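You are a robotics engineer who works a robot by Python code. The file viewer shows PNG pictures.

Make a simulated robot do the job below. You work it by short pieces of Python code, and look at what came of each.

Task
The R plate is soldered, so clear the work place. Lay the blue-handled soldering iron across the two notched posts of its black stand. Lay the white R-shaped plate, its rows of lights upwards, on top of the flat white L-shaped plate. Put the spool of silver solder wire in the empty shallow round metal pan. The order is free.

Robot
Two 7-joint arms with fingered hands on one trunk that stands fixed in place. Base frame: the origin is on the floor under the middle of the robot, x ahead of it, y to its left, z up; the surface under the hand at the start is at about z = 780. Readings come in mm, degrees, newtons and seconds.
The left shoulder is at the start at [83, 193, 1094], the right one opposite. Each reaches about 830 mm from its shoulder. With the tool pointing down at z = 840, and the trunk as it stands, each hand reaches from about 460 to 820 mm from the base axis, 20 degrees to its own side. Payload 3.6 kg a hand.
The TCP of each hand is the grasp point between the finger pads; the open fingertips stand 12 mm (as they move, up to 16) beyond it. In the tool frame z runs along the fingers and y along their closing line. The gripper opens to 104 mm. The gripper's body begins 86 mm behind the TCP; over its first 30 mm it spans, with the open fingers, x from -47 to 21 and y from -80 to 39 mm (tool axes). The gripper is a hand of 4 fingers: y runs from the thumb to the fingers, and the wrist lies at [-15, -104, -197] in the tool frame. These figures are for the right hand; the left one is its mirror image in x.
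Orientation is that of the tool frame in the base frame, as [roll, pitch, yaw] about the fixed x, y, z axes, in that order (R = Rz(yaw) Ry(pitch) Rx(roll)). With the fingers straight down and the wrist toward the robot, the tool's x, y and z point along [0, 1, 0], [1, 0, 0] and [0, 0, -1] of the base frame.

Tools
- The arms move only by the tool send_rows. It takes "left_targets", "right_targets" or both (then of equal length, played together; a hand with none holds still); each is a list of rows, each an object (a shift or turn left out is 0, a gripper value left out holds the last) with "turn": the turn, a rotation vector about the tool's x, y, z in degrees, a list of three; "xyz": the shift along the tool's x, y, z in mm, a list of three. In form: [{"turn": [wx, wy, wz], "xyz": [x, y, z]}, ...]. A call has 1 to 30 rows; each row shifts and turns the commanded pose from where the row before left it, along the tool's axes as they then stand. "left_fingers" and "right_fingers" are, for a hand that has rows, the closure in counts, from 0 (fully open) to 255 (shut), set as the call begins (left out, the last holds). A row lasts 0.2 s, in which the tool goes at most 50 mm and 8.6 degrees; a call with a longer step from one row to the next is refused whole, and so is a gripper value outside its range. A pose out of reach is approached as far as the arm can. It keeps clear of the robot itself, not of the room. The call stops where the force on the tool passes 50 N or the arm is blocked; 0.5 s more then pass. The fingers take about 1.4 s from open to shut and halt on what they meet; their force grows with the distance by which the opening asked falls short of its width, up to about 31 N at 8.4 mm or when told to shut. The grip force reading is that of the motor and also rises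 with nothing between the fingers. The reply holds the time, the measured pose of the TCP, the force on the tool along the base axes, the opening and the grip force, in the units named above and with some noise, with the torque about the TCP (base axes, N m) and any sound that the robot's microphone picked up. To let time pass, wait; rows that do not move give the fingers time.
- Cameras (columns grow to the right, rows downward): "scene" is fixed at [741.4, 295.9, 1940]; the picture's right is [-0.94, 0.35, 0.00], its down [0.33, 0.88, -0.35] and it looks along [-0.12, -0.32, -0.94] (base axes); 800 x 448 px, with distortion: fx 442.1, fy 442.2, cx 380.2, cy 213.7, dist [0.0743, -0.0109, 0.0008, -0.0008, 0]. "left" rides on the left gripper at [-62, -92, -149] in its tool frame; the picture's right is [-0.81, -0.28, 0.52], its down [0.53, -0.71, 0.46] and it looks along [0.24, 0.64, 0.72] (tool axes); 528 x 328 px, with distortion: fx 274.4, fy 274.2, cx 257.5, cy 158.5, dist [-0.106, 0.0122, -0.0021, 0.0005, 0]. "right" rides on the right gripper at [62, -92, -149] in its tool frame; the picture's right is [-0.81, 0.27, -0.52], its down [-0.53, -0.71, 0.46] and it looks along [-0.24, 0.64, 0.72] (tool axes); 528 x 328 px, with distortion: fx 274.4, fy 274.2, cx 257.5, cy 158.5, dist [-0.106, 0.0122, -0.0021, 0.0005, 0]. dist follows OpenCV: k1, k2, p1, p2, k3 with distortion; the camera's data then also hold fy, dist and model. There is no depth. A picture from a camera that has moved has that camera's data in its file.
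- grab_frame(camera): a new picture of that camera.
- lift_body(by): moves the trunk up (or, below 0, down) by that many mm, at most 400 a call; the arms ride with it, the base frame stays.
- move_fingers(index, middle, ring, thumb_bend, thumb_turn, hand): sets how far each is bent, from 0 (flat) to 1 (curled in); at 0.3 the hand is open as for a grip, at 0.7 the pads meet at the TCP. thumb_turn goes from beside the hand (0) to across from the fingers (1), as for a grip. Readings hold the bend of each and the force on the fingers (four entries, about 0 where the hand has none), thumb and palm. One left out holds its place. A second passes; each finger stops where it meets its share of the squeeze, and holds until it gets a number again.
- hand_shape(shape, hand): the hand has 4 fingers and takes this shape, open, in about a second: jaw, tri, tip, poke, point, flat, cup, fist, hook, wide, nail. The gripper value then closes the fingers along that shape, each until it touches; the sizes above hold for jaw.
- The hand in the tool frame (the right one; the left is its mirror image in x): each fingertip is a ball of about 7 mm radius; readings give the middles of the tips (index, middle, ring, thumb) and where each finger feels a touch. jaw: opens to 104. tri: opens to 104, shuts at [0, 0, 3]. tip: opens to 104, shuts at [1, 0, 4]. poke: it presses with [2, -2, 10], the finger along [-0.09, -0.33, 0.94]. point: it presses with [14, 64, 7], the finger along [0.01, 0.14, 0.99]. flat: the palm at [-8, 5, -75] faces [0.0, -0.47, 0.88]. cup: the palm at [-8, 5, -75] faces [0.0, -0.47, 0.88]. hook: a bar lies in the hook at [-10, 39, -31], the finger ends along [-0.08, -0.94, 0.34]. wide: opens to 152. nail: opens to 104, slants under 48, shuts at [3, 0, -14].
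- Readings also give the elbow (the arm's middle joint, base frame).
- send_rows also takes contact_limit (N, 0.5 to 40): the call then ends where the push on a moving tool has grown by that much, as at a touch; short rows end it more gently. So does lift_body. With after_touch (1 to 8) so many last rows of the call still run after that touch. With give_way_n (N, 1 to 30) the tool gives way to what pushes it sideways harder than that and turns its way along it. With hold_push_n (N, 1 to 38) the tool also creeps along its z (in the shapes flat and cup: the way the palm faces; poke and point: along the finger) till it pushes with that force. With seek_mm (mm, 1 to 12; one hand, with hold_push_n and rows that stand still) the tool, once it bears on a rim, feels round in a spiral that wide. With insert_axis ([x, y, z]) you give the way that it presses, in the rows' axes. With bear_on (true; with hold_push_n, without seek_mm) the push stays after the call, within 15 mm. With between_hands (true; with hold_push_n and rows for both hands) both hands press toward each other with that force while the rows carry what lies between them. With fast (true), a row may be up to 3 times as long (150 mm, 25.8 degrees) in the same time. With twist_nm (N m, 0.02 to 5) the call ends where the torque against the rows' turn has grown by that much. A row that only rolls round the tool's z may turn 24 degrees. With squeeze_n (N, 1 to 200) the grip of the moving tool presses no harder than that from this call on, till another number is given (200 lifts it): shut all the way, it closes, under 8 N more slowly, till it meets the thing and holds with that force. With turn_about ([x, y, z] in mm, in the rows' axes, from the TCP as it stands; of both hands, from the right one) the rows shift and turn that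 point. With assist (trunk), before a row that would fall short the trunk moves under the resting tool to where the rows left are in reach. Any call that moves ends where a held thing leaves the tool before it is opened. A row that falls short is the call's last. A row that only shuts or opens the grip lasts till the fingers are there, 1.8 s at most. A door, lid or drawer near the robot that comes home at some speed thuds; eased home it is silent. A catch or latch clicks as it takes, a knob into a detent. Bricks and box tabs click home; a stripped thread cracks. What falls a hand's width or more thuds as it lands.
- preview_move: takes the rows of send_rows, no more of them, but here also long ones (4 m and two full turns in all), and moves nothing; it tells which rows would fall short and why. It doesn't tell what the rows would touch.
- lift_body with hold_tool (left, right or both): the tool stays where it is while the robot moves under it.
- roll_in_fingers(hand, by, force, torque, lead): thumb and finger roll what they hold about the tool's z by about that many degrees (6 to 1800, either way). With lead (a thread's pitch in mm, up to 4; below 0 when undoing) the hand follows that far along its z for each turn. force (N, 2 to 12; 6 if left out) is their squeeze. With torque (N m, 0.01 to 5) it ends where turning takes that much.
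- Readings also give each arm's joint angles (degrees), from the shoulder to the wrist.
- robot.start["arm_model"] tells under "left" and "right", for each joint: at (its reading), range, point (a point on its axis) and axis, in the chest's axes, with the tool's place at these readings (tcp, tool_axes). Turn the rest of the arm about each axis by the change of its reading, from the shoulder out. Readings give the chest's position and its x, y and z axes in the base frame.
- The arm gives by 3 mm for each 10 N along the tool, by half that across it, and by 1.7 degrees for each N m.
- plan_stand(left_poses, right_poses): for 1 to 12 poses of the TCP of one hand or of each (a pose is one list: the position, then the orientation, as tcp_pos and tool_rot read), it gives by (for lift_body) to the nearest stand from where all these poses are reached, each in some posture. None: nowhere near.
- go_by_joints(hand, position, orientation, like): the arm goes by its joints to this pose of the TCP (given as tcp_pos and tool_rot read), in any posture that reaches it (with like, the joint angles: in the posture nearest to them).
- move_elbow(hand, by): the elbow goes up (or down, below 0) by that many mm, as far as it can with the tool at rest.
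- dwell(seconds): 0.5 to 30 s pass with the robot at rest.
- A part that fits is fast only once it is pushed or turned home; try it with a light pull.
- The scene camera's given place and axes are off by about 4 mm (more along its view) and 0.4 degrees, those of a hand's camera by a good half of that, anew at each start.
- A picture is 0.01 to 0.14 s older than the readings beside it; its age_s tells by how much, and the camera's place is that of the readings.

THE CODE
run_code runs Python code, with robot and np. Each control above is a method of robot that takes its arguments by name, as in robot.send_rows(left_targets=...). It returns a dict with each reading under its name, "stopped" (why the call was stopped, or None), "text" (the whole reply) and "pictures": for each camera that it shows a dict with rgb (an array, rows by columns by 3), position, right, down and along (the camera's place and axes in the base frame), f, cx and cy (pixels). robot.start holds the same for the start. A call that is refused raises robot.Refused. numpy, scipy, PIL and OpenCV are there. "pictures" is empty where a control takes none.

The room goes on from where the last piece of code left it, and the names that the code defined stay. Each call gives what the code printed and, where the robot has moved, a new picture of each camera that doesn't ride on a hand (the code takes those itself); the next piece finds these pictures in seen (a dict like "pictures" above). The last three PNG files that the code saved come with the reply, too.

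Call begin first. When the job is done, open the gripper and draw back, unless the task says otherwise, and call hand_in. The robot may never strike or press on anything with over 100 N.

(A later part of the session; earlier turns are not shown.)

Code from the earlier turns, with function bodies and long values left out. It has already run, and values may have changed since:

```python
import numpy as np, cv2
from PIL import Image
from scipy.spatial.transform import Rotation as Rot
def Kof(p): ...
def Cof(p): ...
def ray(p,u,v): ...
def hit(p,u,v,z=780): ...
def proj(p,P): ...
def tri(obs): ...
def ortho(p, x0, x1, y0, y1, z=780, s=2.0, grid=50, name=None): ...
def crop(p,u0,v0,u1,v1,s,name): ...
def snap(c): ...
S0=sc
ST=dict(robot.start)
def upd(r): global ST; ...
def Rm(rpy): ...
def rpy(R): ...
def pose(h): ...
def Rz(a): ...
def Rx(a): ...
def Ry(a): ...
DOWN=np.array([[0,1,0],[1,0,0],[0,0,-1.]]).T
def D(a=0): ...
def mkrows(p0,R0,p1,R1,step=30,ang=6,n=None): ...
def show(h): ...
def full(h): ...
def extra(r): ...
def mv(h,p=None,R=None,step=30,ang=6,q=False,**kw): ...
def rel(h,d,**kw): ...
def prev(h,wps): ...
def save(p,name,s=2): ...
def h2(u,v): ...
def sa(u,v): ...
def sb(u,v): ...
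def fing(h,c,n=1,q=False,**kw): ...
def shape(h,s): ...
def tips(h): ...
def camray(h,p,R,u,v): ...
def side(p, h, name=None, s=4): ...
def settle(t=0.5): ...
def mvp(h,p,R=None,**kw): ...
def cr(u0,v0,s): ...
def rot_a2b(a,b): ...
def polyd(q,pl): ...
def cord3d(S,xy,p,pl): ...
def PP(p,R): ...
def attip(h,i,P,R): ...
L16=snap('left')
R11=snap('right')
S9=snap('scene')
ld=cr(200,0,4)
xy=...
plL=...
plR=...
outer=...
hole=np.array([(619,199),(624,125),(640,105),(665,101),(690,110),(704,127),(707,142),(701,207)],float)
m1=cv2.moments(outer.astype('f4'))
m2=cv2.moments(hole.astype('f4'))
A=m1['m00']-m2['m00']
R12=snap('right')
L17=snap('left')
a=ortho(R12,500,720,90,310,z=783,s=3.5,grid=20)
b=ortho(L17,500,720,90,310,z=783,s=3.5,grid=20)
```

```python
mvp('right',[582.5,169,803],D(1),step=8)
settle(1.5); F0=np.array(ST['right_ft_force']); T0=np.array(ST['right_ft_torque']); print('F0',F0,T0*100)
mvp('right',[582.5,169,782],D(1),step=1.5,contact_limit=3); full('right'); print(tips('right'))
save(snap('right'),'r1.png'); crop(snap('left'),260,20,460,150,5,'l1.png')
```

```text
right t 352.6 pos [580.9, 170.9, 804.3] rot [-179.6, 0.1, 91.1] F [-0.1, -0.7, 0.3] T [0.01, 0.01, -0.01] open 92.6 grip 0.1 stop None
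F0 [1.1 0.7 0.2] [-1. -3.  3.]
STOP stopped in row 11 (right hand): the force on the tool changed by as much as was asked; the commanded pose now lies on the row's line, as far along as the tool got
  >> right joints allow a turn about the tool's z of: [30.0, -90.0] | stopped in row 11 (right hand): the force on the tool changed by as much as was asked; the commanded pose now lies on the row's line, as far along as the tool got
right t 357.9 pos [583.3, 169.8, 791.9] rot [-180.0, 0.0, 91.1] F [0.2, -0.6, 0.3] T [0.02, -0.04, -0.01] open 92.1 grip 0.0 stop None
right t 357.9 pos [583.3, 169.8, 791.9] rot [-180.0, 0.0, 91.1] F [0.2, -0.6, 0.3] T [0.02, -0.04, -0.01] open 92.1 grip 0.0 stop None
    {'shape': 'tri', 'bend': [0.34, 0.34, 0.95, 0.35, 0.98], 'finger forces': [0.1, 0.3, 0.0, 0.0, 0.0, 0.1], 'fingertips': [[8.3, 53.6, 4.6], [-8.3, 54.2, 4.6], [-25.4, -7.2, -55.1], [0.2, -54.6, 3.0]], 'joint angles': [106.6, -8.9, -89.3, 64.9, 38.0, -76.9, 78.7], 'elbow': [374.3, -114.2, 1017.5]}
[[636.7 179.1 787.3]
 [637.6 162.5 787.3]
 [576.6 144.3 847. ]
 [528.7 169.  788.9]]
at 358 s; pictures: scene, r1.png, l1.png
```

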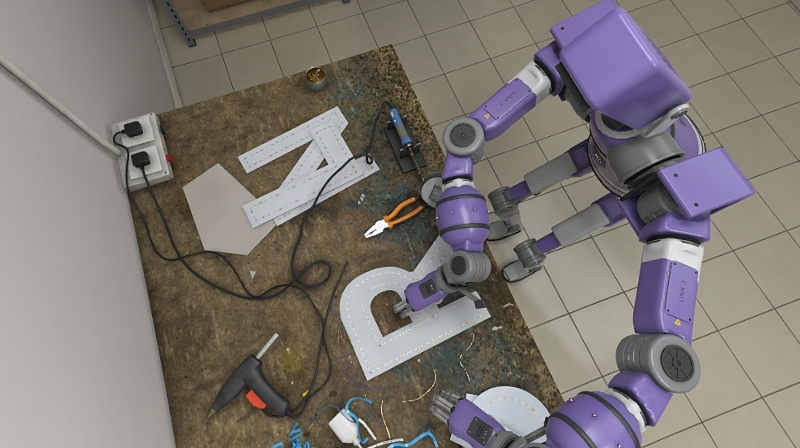

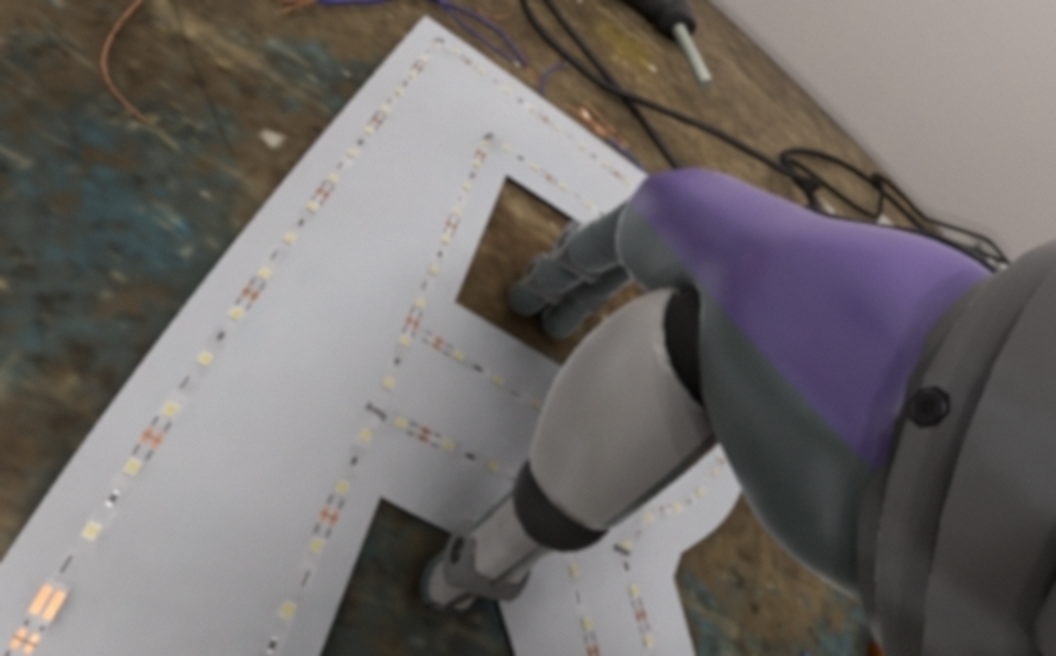

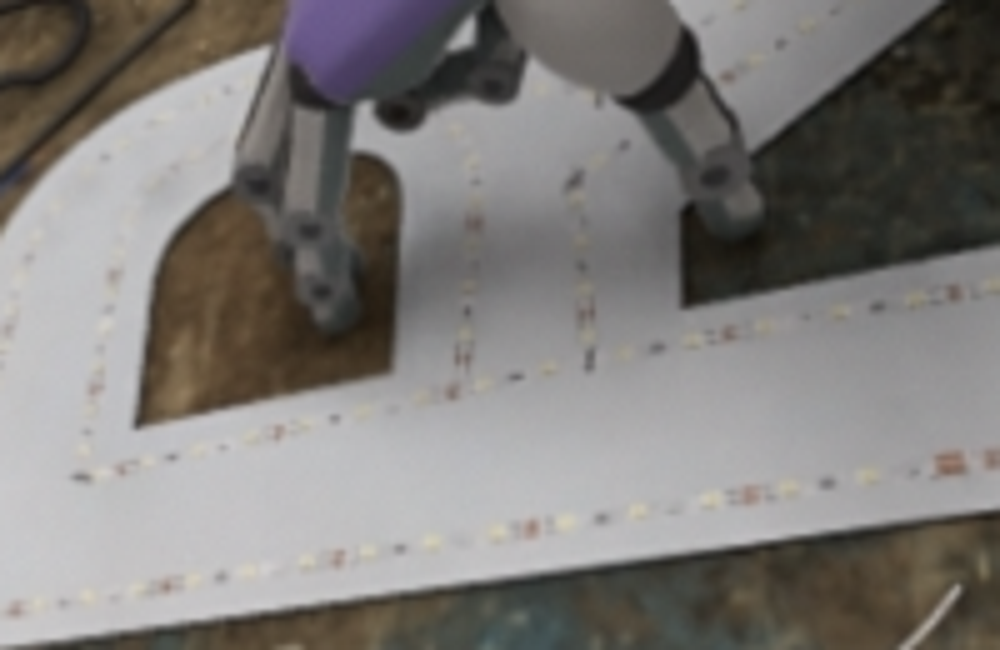

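```python
def still(h,n,**kw):
    r=upd(robot.send_rows(**{h+'_targets':[{'xyz':[0,0,0]}]*n},**kw)); full(h); extra(r); return r
Rq=Rz(1)@Ry(-0.9)@DOWN
mv('right',pose('right')[0],Rq)
still('right',5,hold_push_n=3)
still('right',10,hold_push_n=3,right_fingers=255,squeeze_n=14)
save(snap('right'),'r1.png'); crop(snap('left'),260,20,460,150,5,'l1.png')
```

```text
right t 358.5 pos [583.3, 170.2, 791.9] rot [179.1, 0.0, 91.1] F [-0.1, -0.9, 0.1] T [0.0, 0.02, 0.02] open 92.1 grip 0.1 stop None
  >> right joints allow a turn about the tool's z of: [30.0, -90.0]
right t 359.9 pos [583.1, 169.1, 790.1] rot [179.0, 0.0, 90.9] F [-0.4, -0.1, 3.6] T [0.0, -0.02, -0.04] open 92.0 grip 0.1 stop None
    {'shape': 'tri', 'bend': [0.34, 0.34, 0.95, 0.35, 0.98], 'finger forces': [0.1, 2.5, 0.0, 0.1, 1.1, 0.0], 'fingertips': [[8.3, 53.6, 4.6], [-8.6, 54.8, 3.3], [-25.4, -7.2, -55.1], [-0.3, -55.6, 3.6]], 'joint angles': [106.3, -8.8, -89.7, 65.5, 36.7, -76.9, 79.6], 'elbow': [372.0, -116.0, 1015.8]}
  >> right joints allow a turn about the tool's z of: [30.0, -90.0]
right t 362.4 pos [582.5, 171.3, 793.5] rot [179.1, -0.2, 91.2] F [-0.4, -0.5, 7.1] T [0.0, 0.14, 0.02] open 60.2 grip 9.0 stop None
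    {'shape': 'tri', 'bend': [0.48, 0.45, 0.98, 0.47, 1.0], 'finger forces': [2.0, 2.2, 0.0, 0.1, 6.8, 0.1], 'fingertips': [[9.2, 35.6, 4.1], [-8.5, 38.7, 4.6], [-25.4, -6.3, -59.9], [0.3, -37.0, 2.7]], 'joint angles': [106.6, -8.8, -89.3, 65.8, 37.1, -77.2, 79.4], 'elbow': [371.8, -115.5, 1018.1]}
  >> right joints allow a turn about the tool's z of: [30.0, -90.0]
at 362 s; pictures: scene, r1.png, l1.png
```

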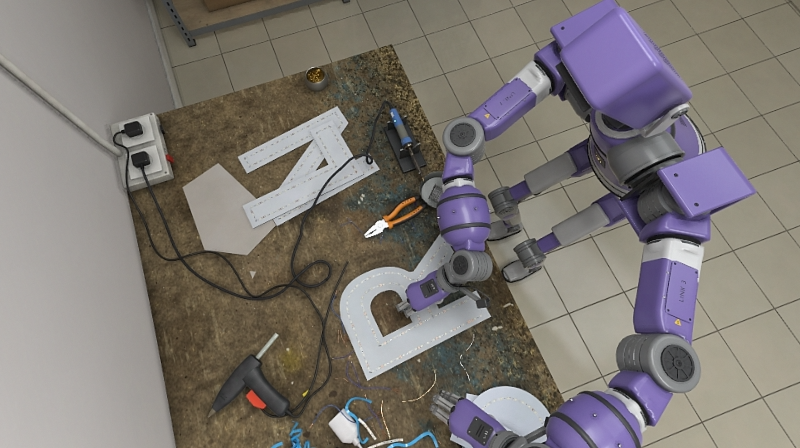

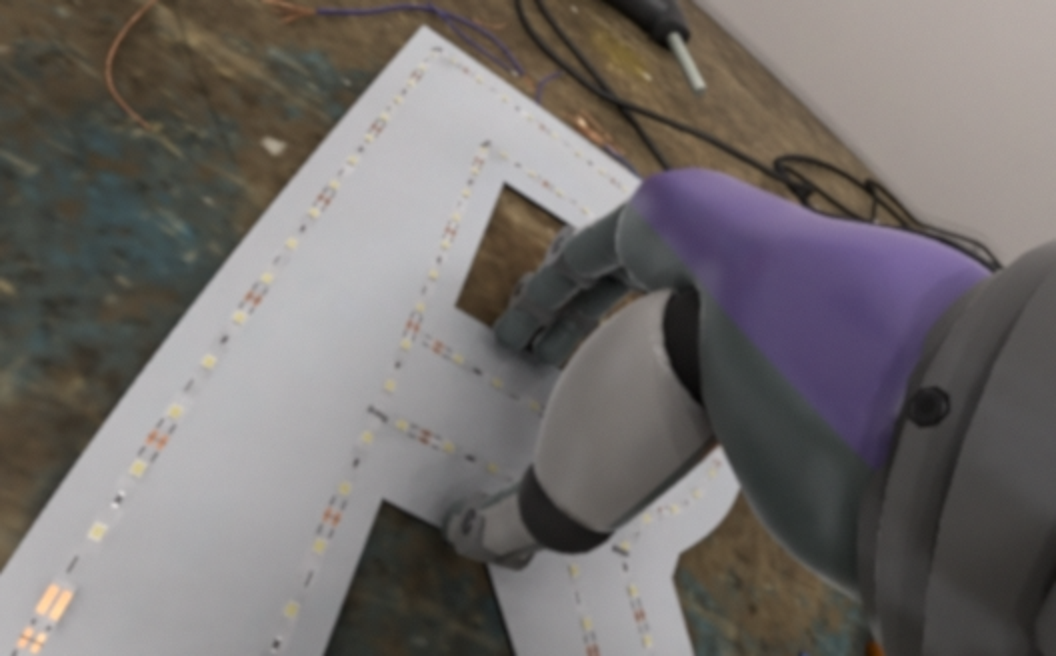

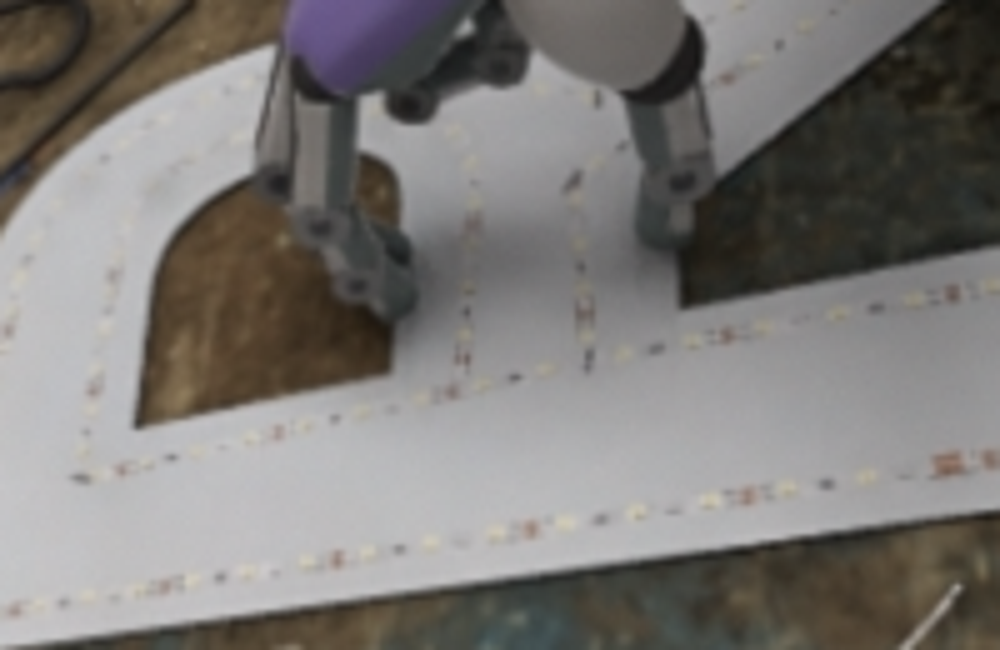

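```python
mvp('right',pose('right')[0]+[0,0,7],step=1.5); settle(1); full('right')
save(snap('right'),'r1.png'); crop(snap('left'),260,20,460,150,5,'l1.png')
```

```text
right t 364.7 pos [581.8, 169.7, 797.3] rot [179.2, -0.1, 91.1] F [-1.3, -0.2, -2.0] T [0.01, 0.13, -0.02] open 57.9 grip 13.7 stop None
right t 365.7 pos [581.7, 169.7, 797.2] rot [179.2, -0.1, 91.1] F [-0.4, 0.3, -3.1] T [0.04, 0.07, -0.01] open 57.9 grip 14.1 stop None
    {'shape': 'tri', 'bend': [0.48, 0.45, 1.0, 0.48, 1.0], 'finger forces': [5.1, 5.0, 0.0, 0.1, 11.4, 0.1], 'fingertips': [[8.1, 35.8, 3.9], [-8.1, 38.0, 4.0], [-24.6, -4.1, -65.0], [-0.3, -36.2, 2.8]], 'joint angles': [106.8, -8.7, -89.0, 66.0, 37.3, -77.5, 79.1], 'elbow': [374.9, -118.5, 1017.4]}
at 366 s; pictures: scene, r1.png, l1.png
```

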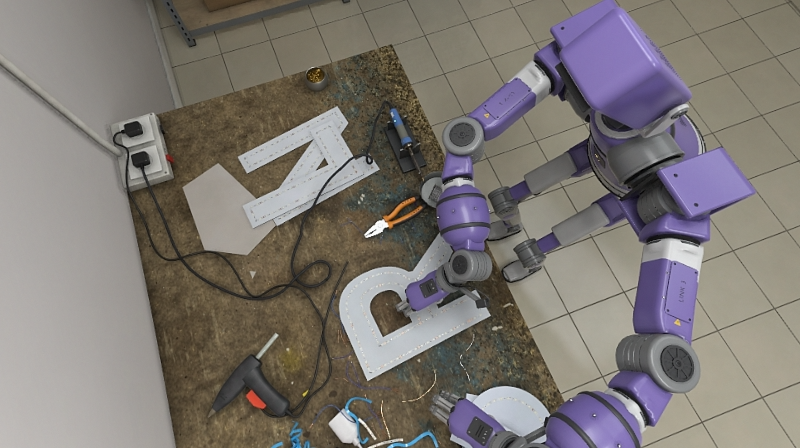

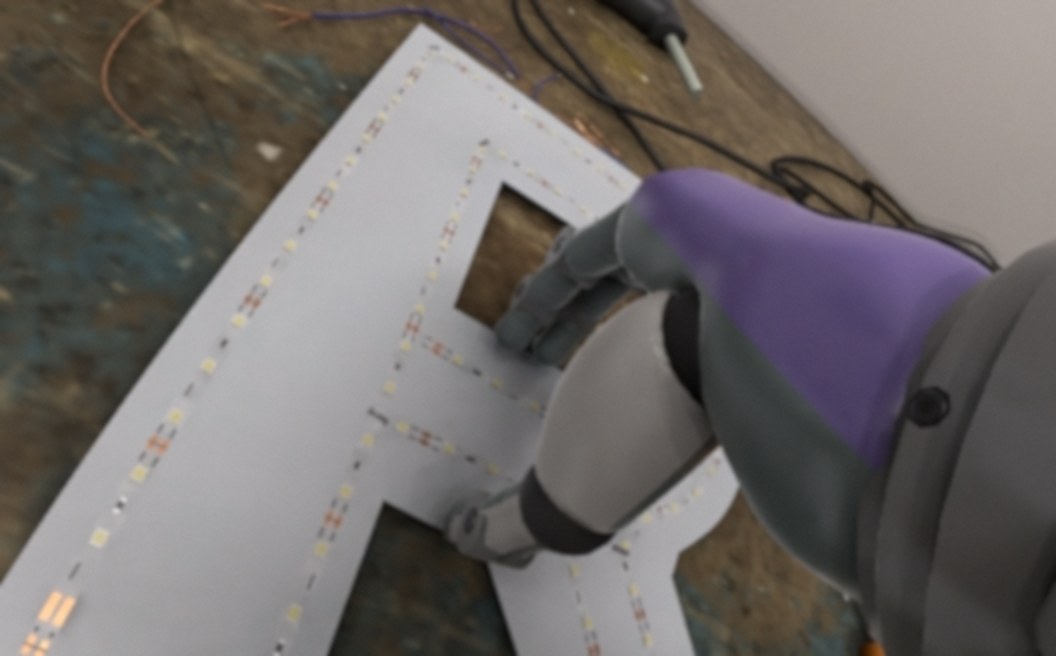

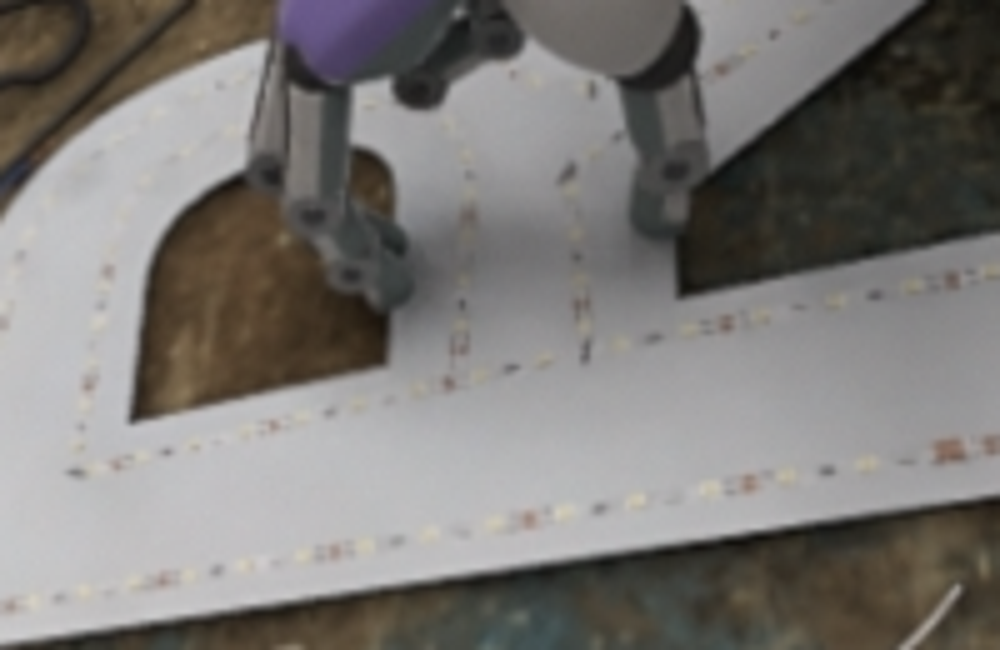

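```python
mvp('right',pose('right')[0]+[0,0,7],step=2)
ims=[];Ps=[]
for i in range(4):
    settle(4 if i else 0.5); print(ST['time'],ST['right_tcp_pos'],ST['right_ft_force'],ST['right_ft_torque'],ST['right_opening'],ST['right_finger forces'],ST['right_fingertips'])
    p=snap('left'); Ps.append(snap('right')); ims.append(cv2.resize(p['rgb'][10:160,230:528],None,fx=3,fy=3,interpolation=cv2.INTER_CUBIC))
Image.fromarray(np.vstack([np.hstack(ims[:2]),np.hstack(ims[2:])])).save('l1.png'); save(Ps[0],'r1.png'); save(Ps[-1],'r2.png')
```

```text
right t 367.9 pos [582.7, 171.4, 804.6] rot [179.2, -0.1, 91.1] F [-0.3, 0.1, -2.3] T [-0.02, 0.07, 0.0] open 57.9 grip 13.9 stop None
368.4 [582.6, 171.5, 804.5] [-0.1, 0.7, -2.2] [0.0, 0.09, 0.02] 57.9 [5.2, 5.0, 0.1, 0.0, 11.3, 0.0] [[8.1, 35.8, 3.9], [-8.1, 38.0, 4.0], [-24.6, -4.1, -65.0], [-0.3, -36.2, 2.8]]
372.4 [582.7, 171.5, 804.5] [-0.5, -0.1, -2.6] [-0.01, 0.08, 0.0] 57.9 [5.3, 5.1, 0.0, 0.1, 11.2, 0.1] [[8.1, 35.8, 3.9], [-8.1, 38.0, 4.0], [-24.6, -4.1, -65.0], [-0.3, -36.2, 2.8]]
376.4 [582.7, 171.5, 804.5] [0.1, 0.6, -2.2] [0.0, 0.1, 0.02] 57.9 [5.2, 5.0, 0.1, 0.0, 11.4, 0.1] [[8.1, 35.8, 3.9], [-8.1, 38.0, 4.0], [-24.6, -4.1, -65.0], [-0.3, -36.2, 2.8]]
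380.4 [582.7, 171.5, 804.5] [1.0, -0.5, -2.2] [0.01, 0.06, -0.01] 57.9 [5.1, 4.9, 0.0, 0.0, 11.3, 0.0] [[8.1, 35.8, 3.9], [-8.1, 38.0, 4.0], [-24.6, -4.1, -65.0], [-0.3, -36.2, 2.8]]
at 380 s; pictures: scene, l1.png, r1.png, r2.png
```

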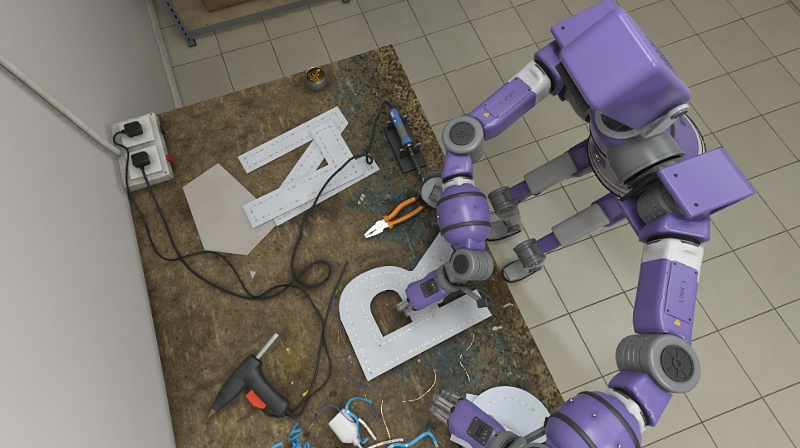

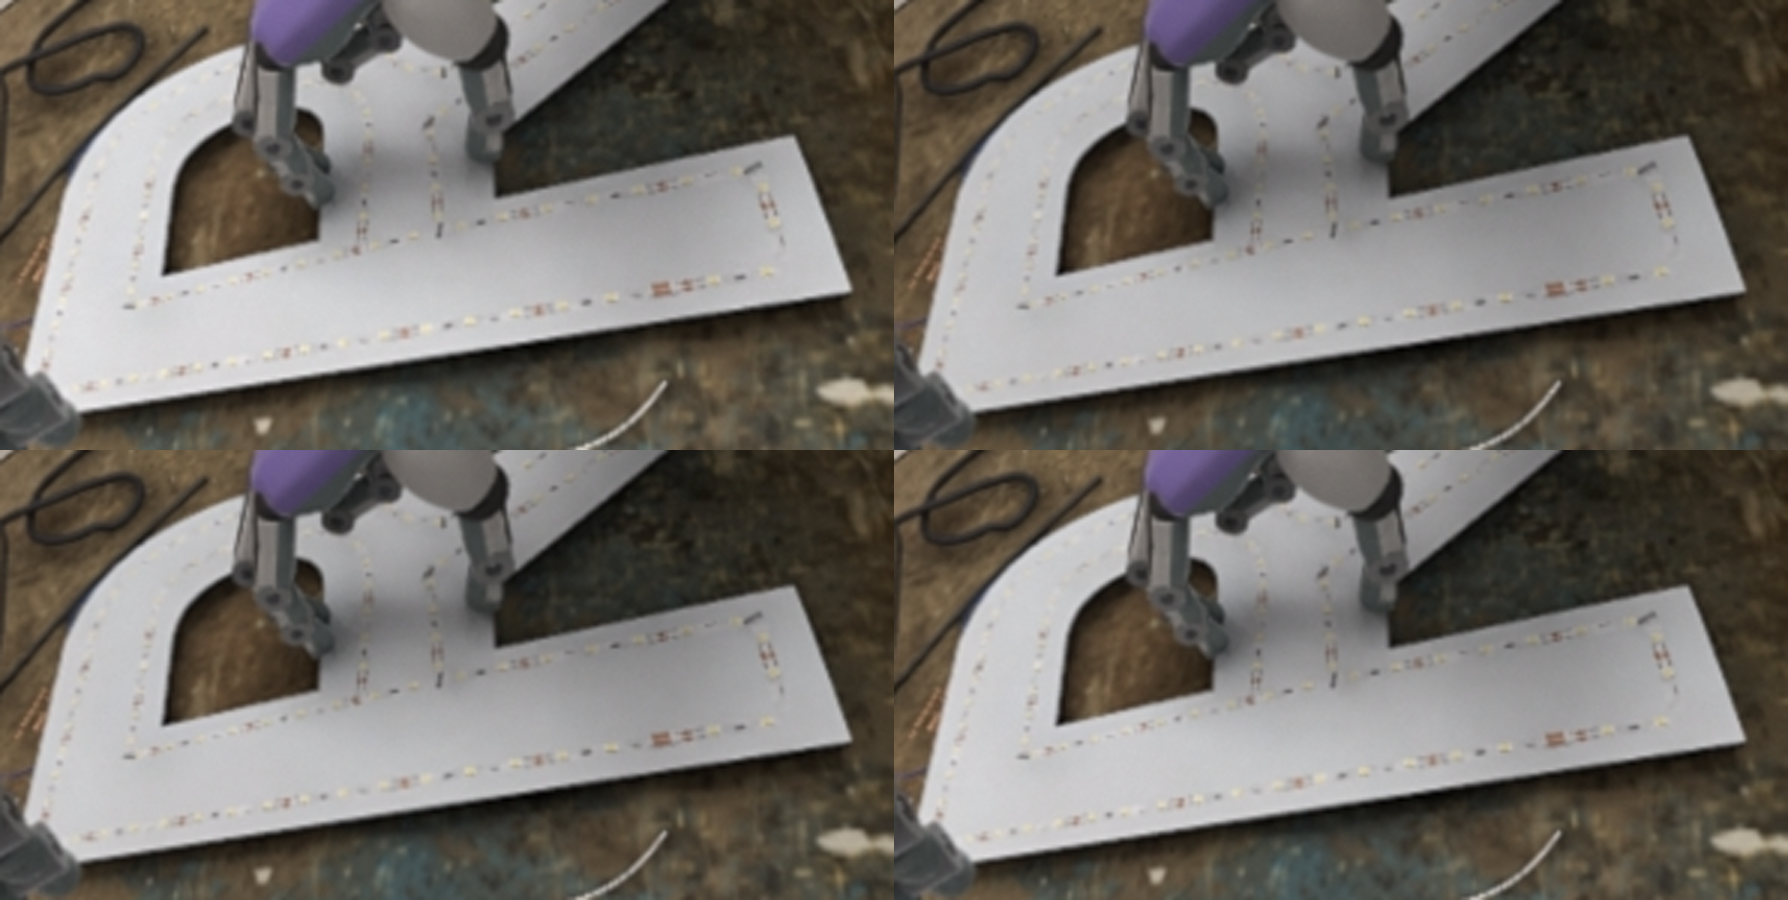

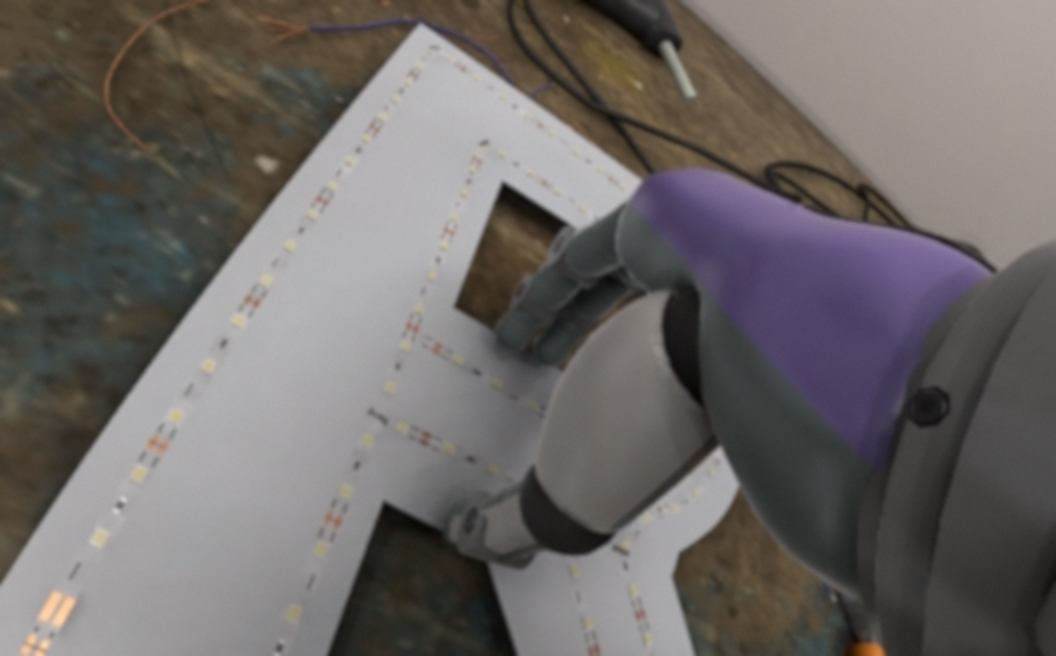

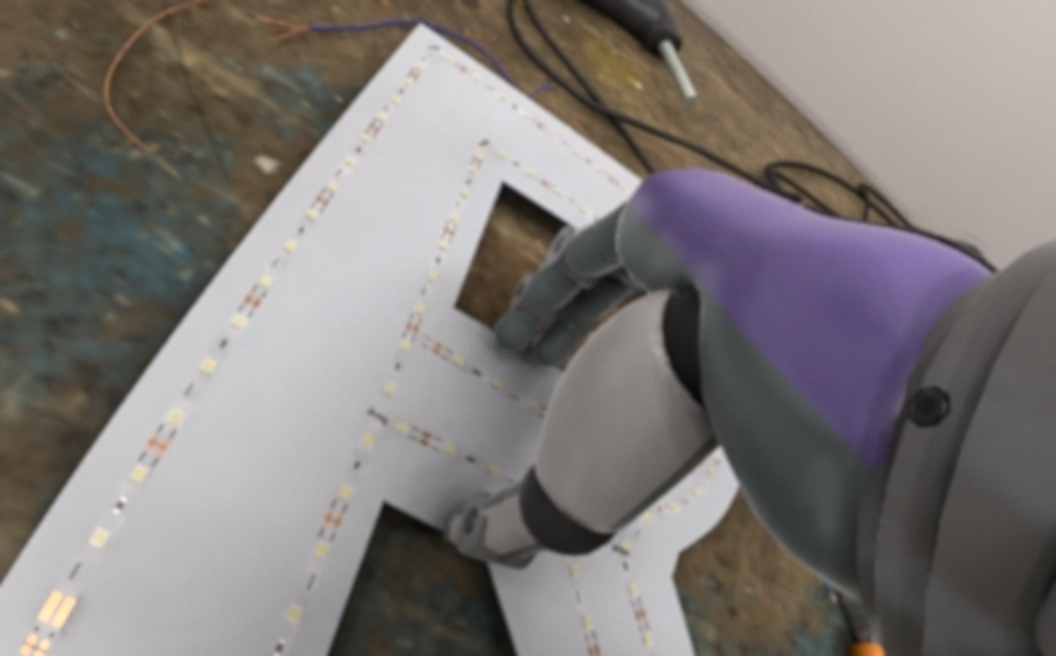

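```python
print('cup',hit(S0,316,78,800))
Pg=np.array([582.5,171.3]); yg=1.2
def Rpoly(P,yaw):
    M=Rz(yaw-yg)[:2,:2]; f=lambda q:(q+[0.5,3.3]-Pg)@M.T+np.array(P[:2]); return f(outer),f(hole),f(np.array([[617.3,163.5]]))[0]
Lp=np.array([(595,-232),(933,-187),(942,-262),(678,-299),(696,-424),(620,-434)],float)+[0,2]
def mask(ps,hs=[]):
    m=np.zeros((700,700),'u1'); g=lambda q:np.round(np.stack([50-q[:,1],1100-q[:,0]],1)).astype('i4')
    for q in ps: cv2.fillPoly(m,[g(q)],1)
    for q in hs: cv2.fillPoly(m,[g(q)],0)
    return m
mL=mask([Lp])
for dy in (0,10,20,30,40):
    o,h_,c=Rpoly([752,-313+dy],3.9); m=mask([o],[h_]); print(dy,c,(m&mL).sum()/mL.sum(),(m&mL).sum()/m.sum(),o[0])
Rc=lambda yaw:Rz(yaw)@Ry(-0.9)@DOWN
path=[([590,171,850],1),([640,120,905],2),([720,-120,905],3),([750,-365,905],3.9),([750,-365,810],3.9),([752,-292,807],3.9),([752,-292,797],3.9),([752,-292,880],3.9)]
prev('right',[(P,Rc(a)) for P,a in path])
im=ortho(S9,450,1050,-650,0,z=786,s=1.7)
for P,colr in [([750,-365],(255,128,0)),([752,-292],(0,255,0))]:
    for q in Rpoly(P,3.9)[:2]: cv2.polylines(im,[np.round(np.stack([(0-q[:,1])*1.7,(1050-q[:,0])*1.7],1)).astype('i4')],True,colr,1)
for q in [(531,-331),(558,-295),(569,-249),(599,-260),(628,-251),(665,-238),(701,-229),(730,-210),(760,-185),(800,-160)]: cv2.circle(im,(int(-q[1]*1.7),int((1050-q[0])*1.7)),4,(255,0,0),-1)
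Image.fromarray(im).save('a.png')
```

```text
cup [ 619.3 -581.6  800. ]
0 [ 787.5 -315.8] 0.8090263383356825 0.47021878112249815 [ 590.9 -230.5]
10 [ 787.5 -305.8] 0.7745626399137716 0.45018793973078036 [ 590.9 -220.5]
20 [ 787.5 -295.8] 0.7375010363983086 0.42864715520287855 [ 590.9 -210.5]
30 [ 787.5 -285.8] 0.6943592294724041 0.403572461207312 [ 590.9 -200.5]
40 [ 787.5 -275.8] 0.6452754055772048 0.3750441738683458 [ 590.9 -190.5]
every row is in reach
right fingertips at the last pose, as now bent (base frame): [[786.0, -283.0, 877.0], [790.0, -299.0, 877.0], [747.0, -319.0, 945.0], [715.0, -296.0, 877.0]]
at 380 s; pictures: scene, a.png
```

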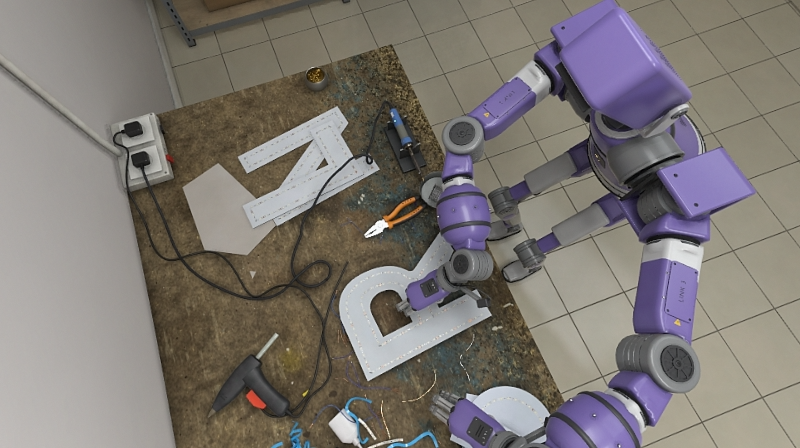

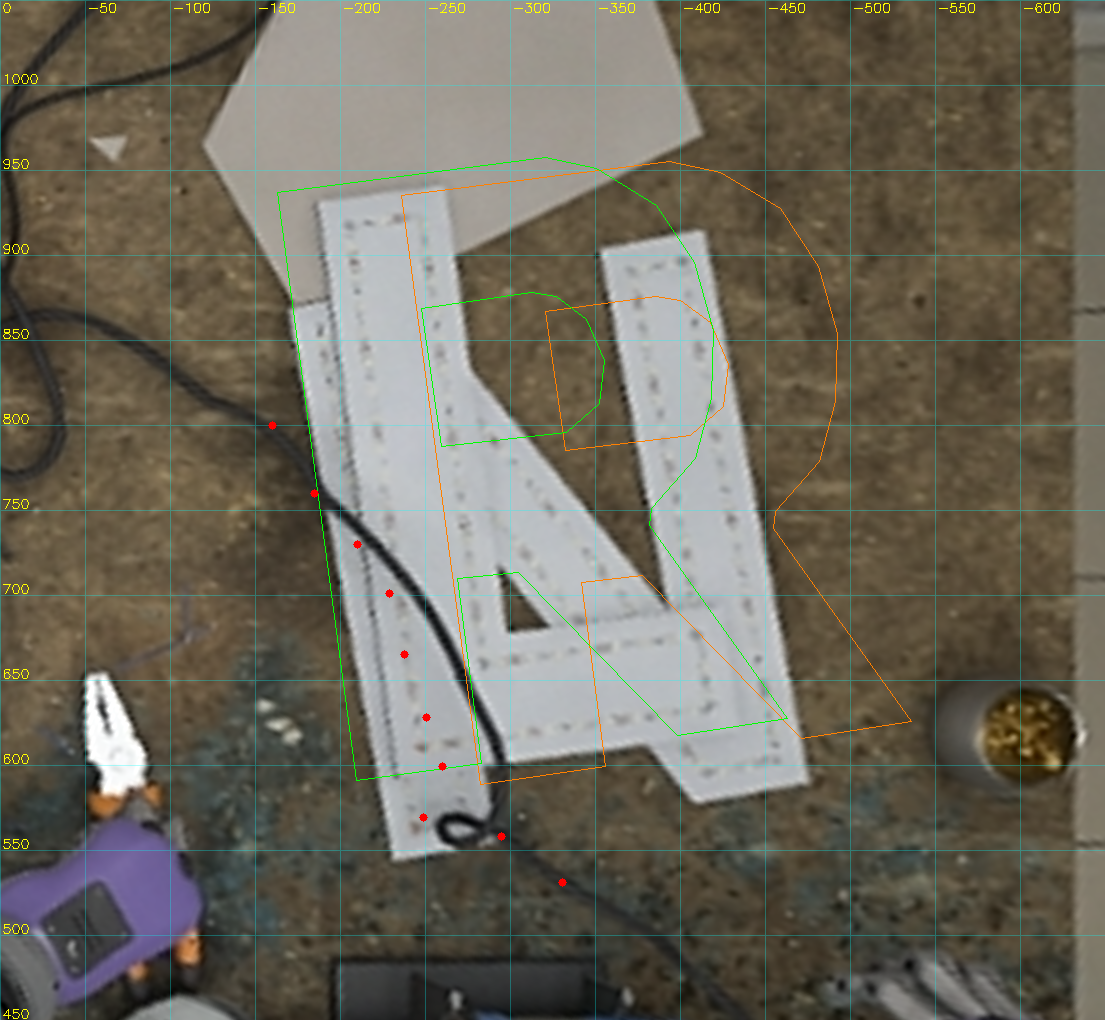

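```python
def smooth(h,p1,R1=None,vmax=14,**kw):
    settle(); p0,R0=pose(h); p1=np.array(p1,float); R1=R0 if R1 is None else R1
    d=np.linalg.norm(p1-p0); n=int(min(30,max(5,np.ceil(d/vmax*np.pi/2))))
    s=(1-np.cos(np.linspace(0,np.pi,n+1)))/2; rv=Rot.from_matrix(R0.T@R1).as_rotvec()
    rows=[]
    for i in range(n):
        Ra=R0@Rot.from_rotvec(rv*s[i]).as_matrix()
        rows.append({'xyz':[float(x) for x in Ra.T@(p1-p0)*(s[i+1]-s[i])],'turn':[float(x) for x in np.degrees(rv*(s[i+1]-s[i]))]})
    r=upd(robot.send_rows(**{h+'_targets':rows},**kw))
    if r['stopped'] or 'reach' in r['text']: extra(r)
    settle(); show(h); print('   ',ST[h+'_finger forces']); return r
smooth('right',[575,171,835],Rc(1.2),vmax=6)
save(snap('left'),'l1.png')
smooth('right',[620,140,902],Rc(2),vmax=10)
R13=snap('right'); save(R13,'r1.png')
```

```text
right t 383.4 pos [575.0, 171.1, 834.8] rot [179.2, -0.1, 91.1] F [-0.4, 0.6, -1.3] T [0.03, 0.05, 0.02] open 57.9 grip 13.6 stop None
    [5.2, 4.8, 0.0, 0.0, 11.1, 0.1]
right t 387.5 pos [620.0, 138.3, 902.4] rot [179.1, 0.1, 92.2] F [-0.1, 0.2, -1.2] T [0.03, 0.08, -0.01] open 57.8 grip 13.9 stop None
    [5.2, 5.0, 0.1, 0.0, 11.2, 0.0]
at 388 s; pictures: scene, l1.png, r1.png
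```

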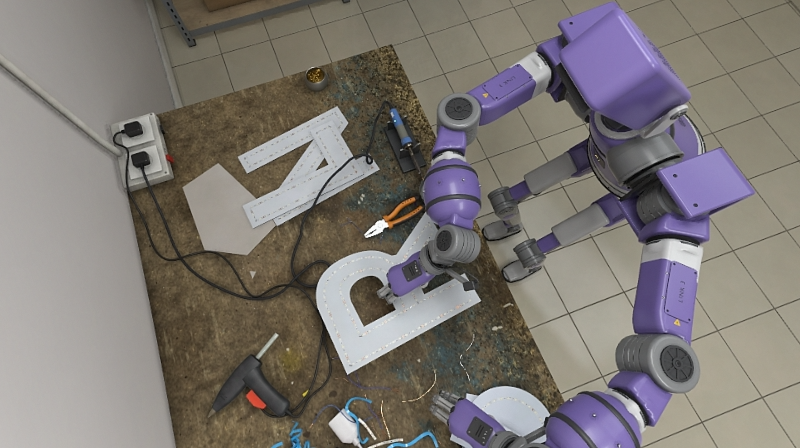

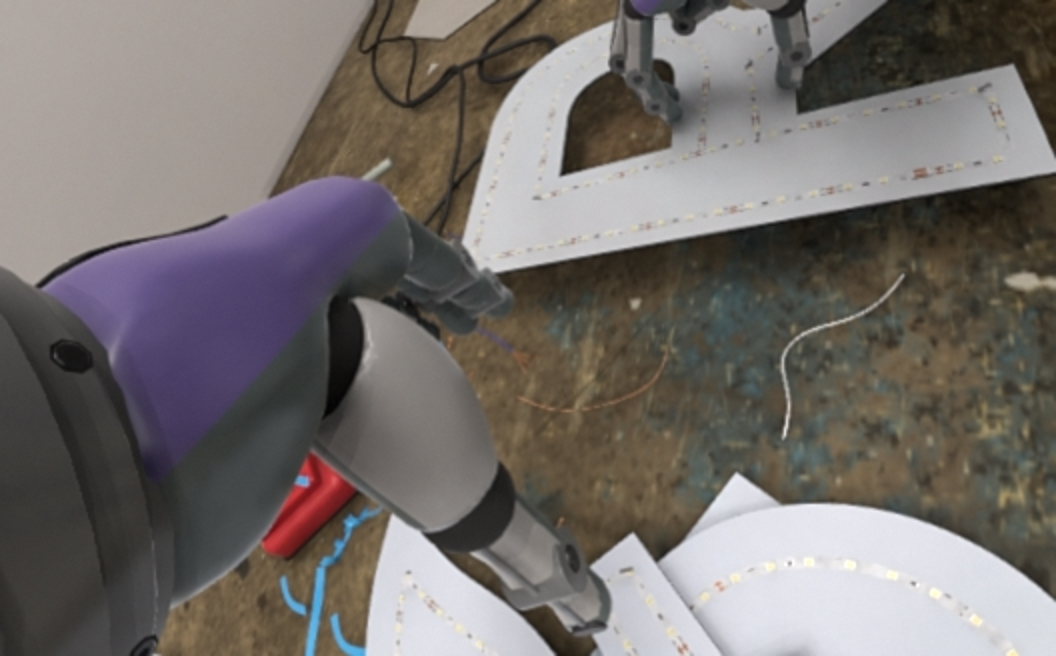

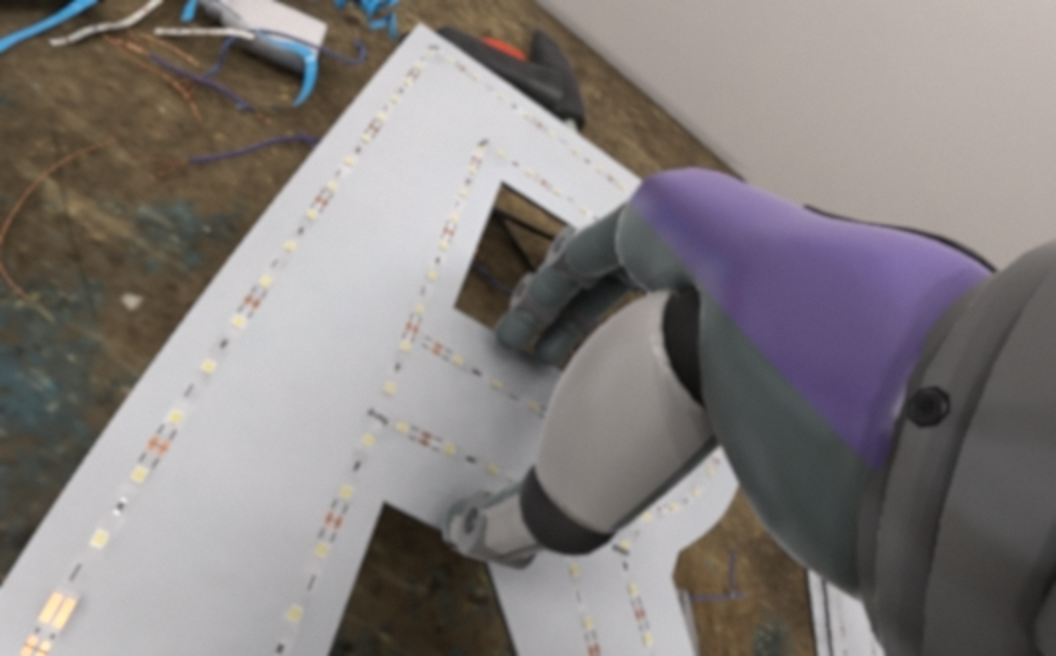

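```python
r=smooth('right',[725,-90,902],Rc(3),vmax=14)
if not r['stopped']: r=smooth('right',[756,-359,902],Rc(3.9),vmax=14)
R14=snap('right'); save(R14,'r1.png')
```

```text
right t 394.6 pos [724.5, -89.7, 902.3] rot [178.8, -0.2, 92.5] F [-0.2, 0.4, -1.6] T [0.03, 0.1, 0.01] open 57.8 grip 13.8 stop None
    [5.2, 5.0, 0.0, 0.0, 11.0, 0.1]
right t 402.0 pos [757.6, -358.8, 903.2] rot [179.2, 0.5, 94.3] F [-0.3, 0.3, -1.6] T [0.0, 0.08, -0.01] open 57.8 grip 13.9 stop None
    [5.2, 5.0, 0.0, 0.1, 10.9, 0.1]
at 402 s; pictures: scene, r1.png
```

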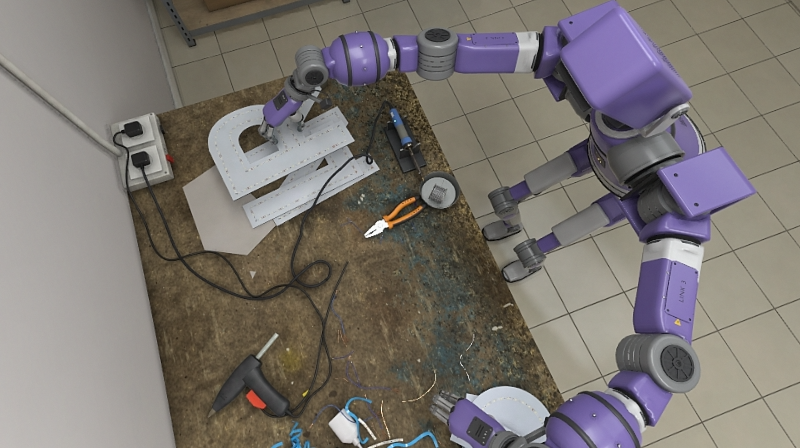

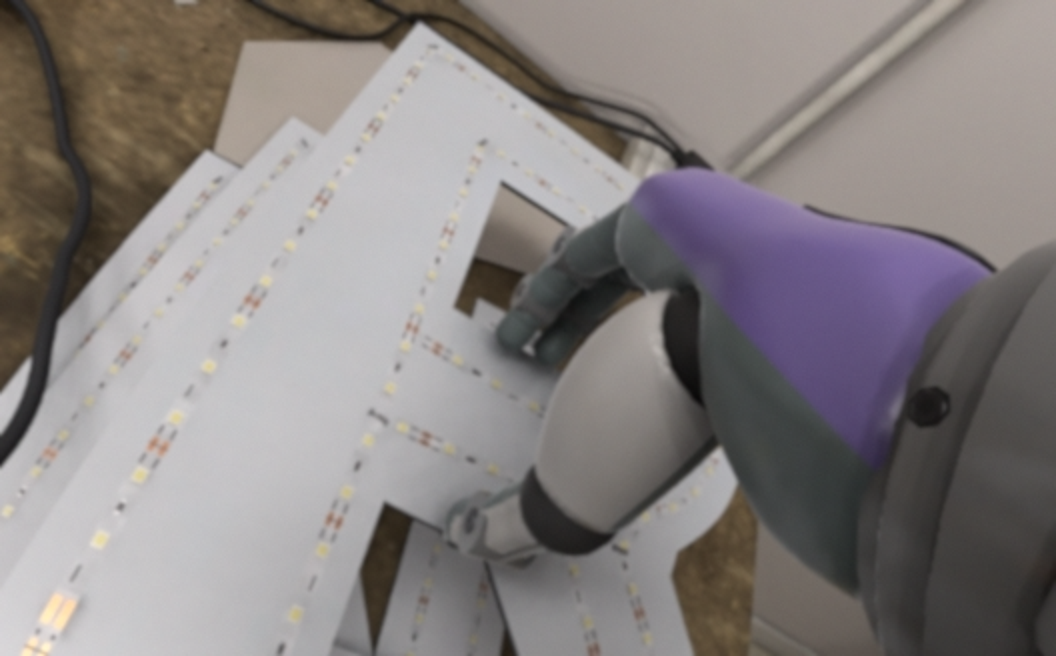

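```python
Rl=Rz(-50)@Ry(-25)@DOWN
mv('left',[640,200,920],Rz(-50)@Ry(-15)@DOWN,step=20,q=True); mvp('left',[680,-30,865],Rl,step=20); show('right')
L18=snap('left'); S10=snap('scene'); save(L18,'l1.png')
im=ortho(S10,450,1050,-650,0,z=892,s=1.5)
for q in Rpoly(pose('right')[0],ST['right_tool_rot'][2]-90)[:2]: cv2.polylines(im,[np.round(np.stack([(0-q[:,1])*1.5,(1050-q[:,0])*1.5],1)).astype('i4')],True,(0,255,0),1)
Image.fromarray(im).save('a.png')
```

```text
left t 408.6 pos [678.0, -29.2, 864.5] rot [155.0, 0.1, 40.1] F [0.4, -0.6, -0.5] T [-0.01, 0.03, -0.02] open 103.0 grip 0.0 stop None
right t 408.6 pos [757.6, -358.8, 903.3] rot [179.2, 0.5, 94.3] F [0.1, -0.6, -2.3] T [0.0, 0.11, -0.01] open 57.8 grip 14.0 stop None
at 409 s; pictures: scene, l1.png, a.png
```

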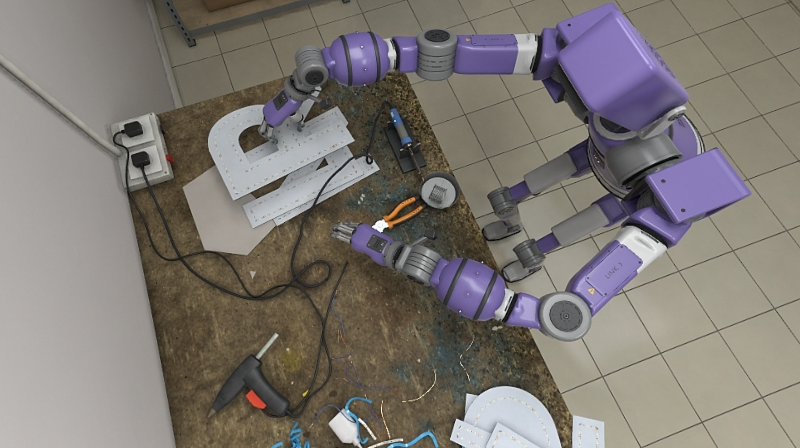

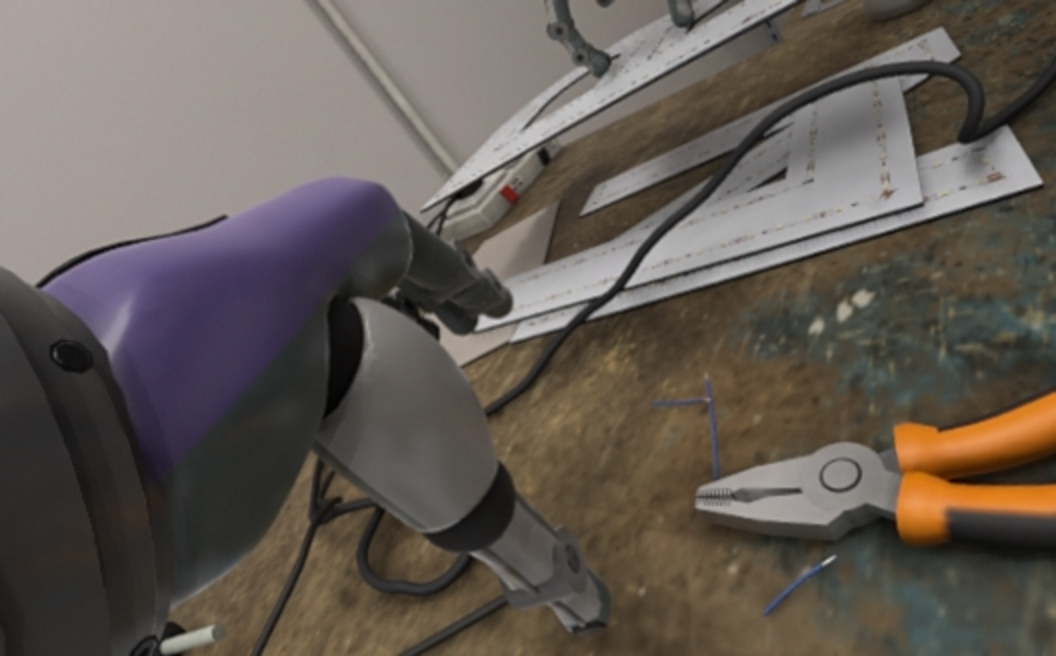

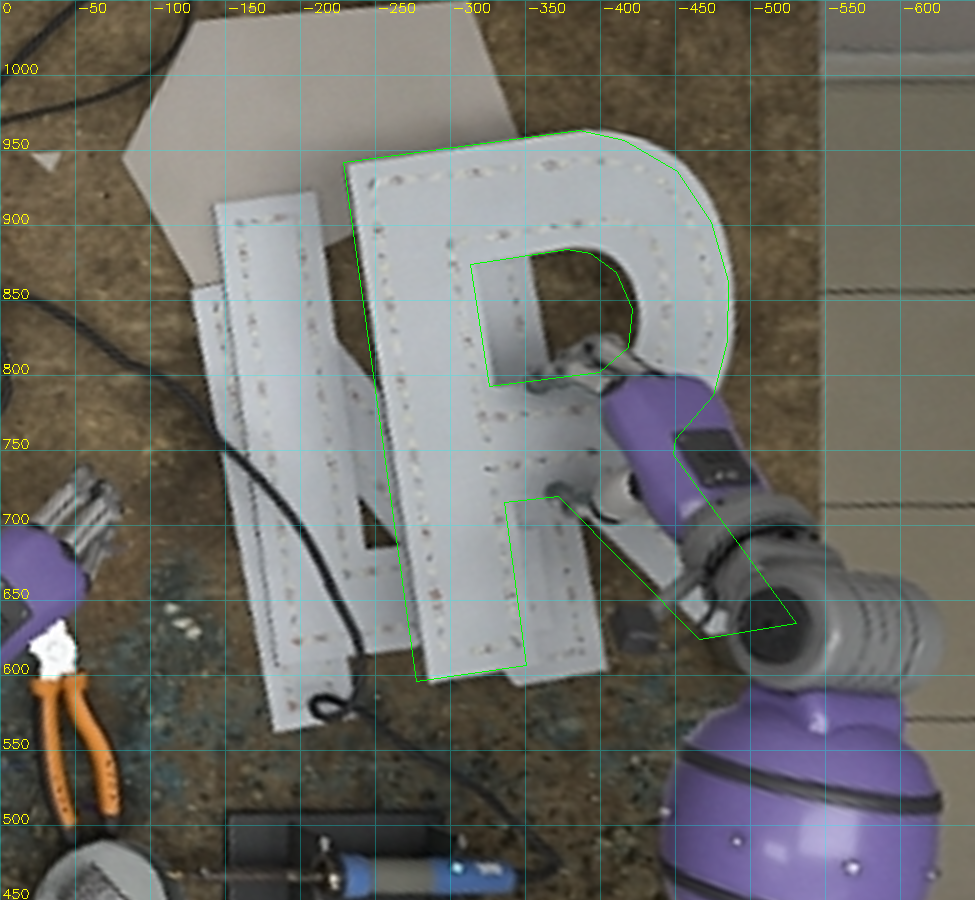

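```python
a=[(397,90),(457,238),(400,351),(323,513),(291,263),(227,347),(146,461),(65,583),(323,443),(365,464),(362,370),(407,114)]
b=[(420,23),(501,181),(454,307),(384,501),(319,203),(253,298),(157,446),(59,604),(377,414),(426,438),(412,327),(432,47)]
W=np.array([hit(R12,*h2(*q),783.2) for q in a])
def platepose(p,b):
    ok,rv,tv=cv2.solvePnP(W-[582.5,171.3,783.2],np.array([h2(*q) for q in b]),Kof(p),np.array(p['dist'],float),flags=cv2.SOLVEPNP_IPPE)
    rv,tv=cv2.solvePnPRefineLM(W-[582.5,171.3,783.2],np.array([h2(*q) for q in b]),Kof(p),np.array(p['dist'],float),rv,tv)
    Rw=Cof(p).T@cv2.Rodrigues(rv)[0]; tw=Cof(p).T@tv[:,0]+p['position']
    print('res',np.abs(proj(p,(W-[582.5,171.3,783.2])@Rw.T+tw)-np.array([h2(*q) for q in b])).max()); return Rw,tw
Rw,tw=platepose(R14,b); print(rpy(Rw),tw)
O3=np.c_[outer+[0.5,3.3]-Pg,np.zeros(len(outer))]
print((O3@Rw.T+tw)[[0,5,10,14,15]])
print('TL tri',tri([(L18,*h2(421,210)),(R14,*h2(420,23))]))
```

```text
res 1.7882170064150955
[-0.1 -0.1  3.6] [ 757.4 -357.7  892.5]
[[ 595.1 -277.8  892. ]
 [ 636.  -530.7  892.4]
 [ 863.5 -483.3  892.9]
 [ 963.4 -382.9  893.1]
 [ 940.5 -226.   892.8]]
TL tri (array([ 938.3, -228. ,  893.2]), [0.4, 0.4])
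at 409 s; pictures: none, as the robot has not moved
```

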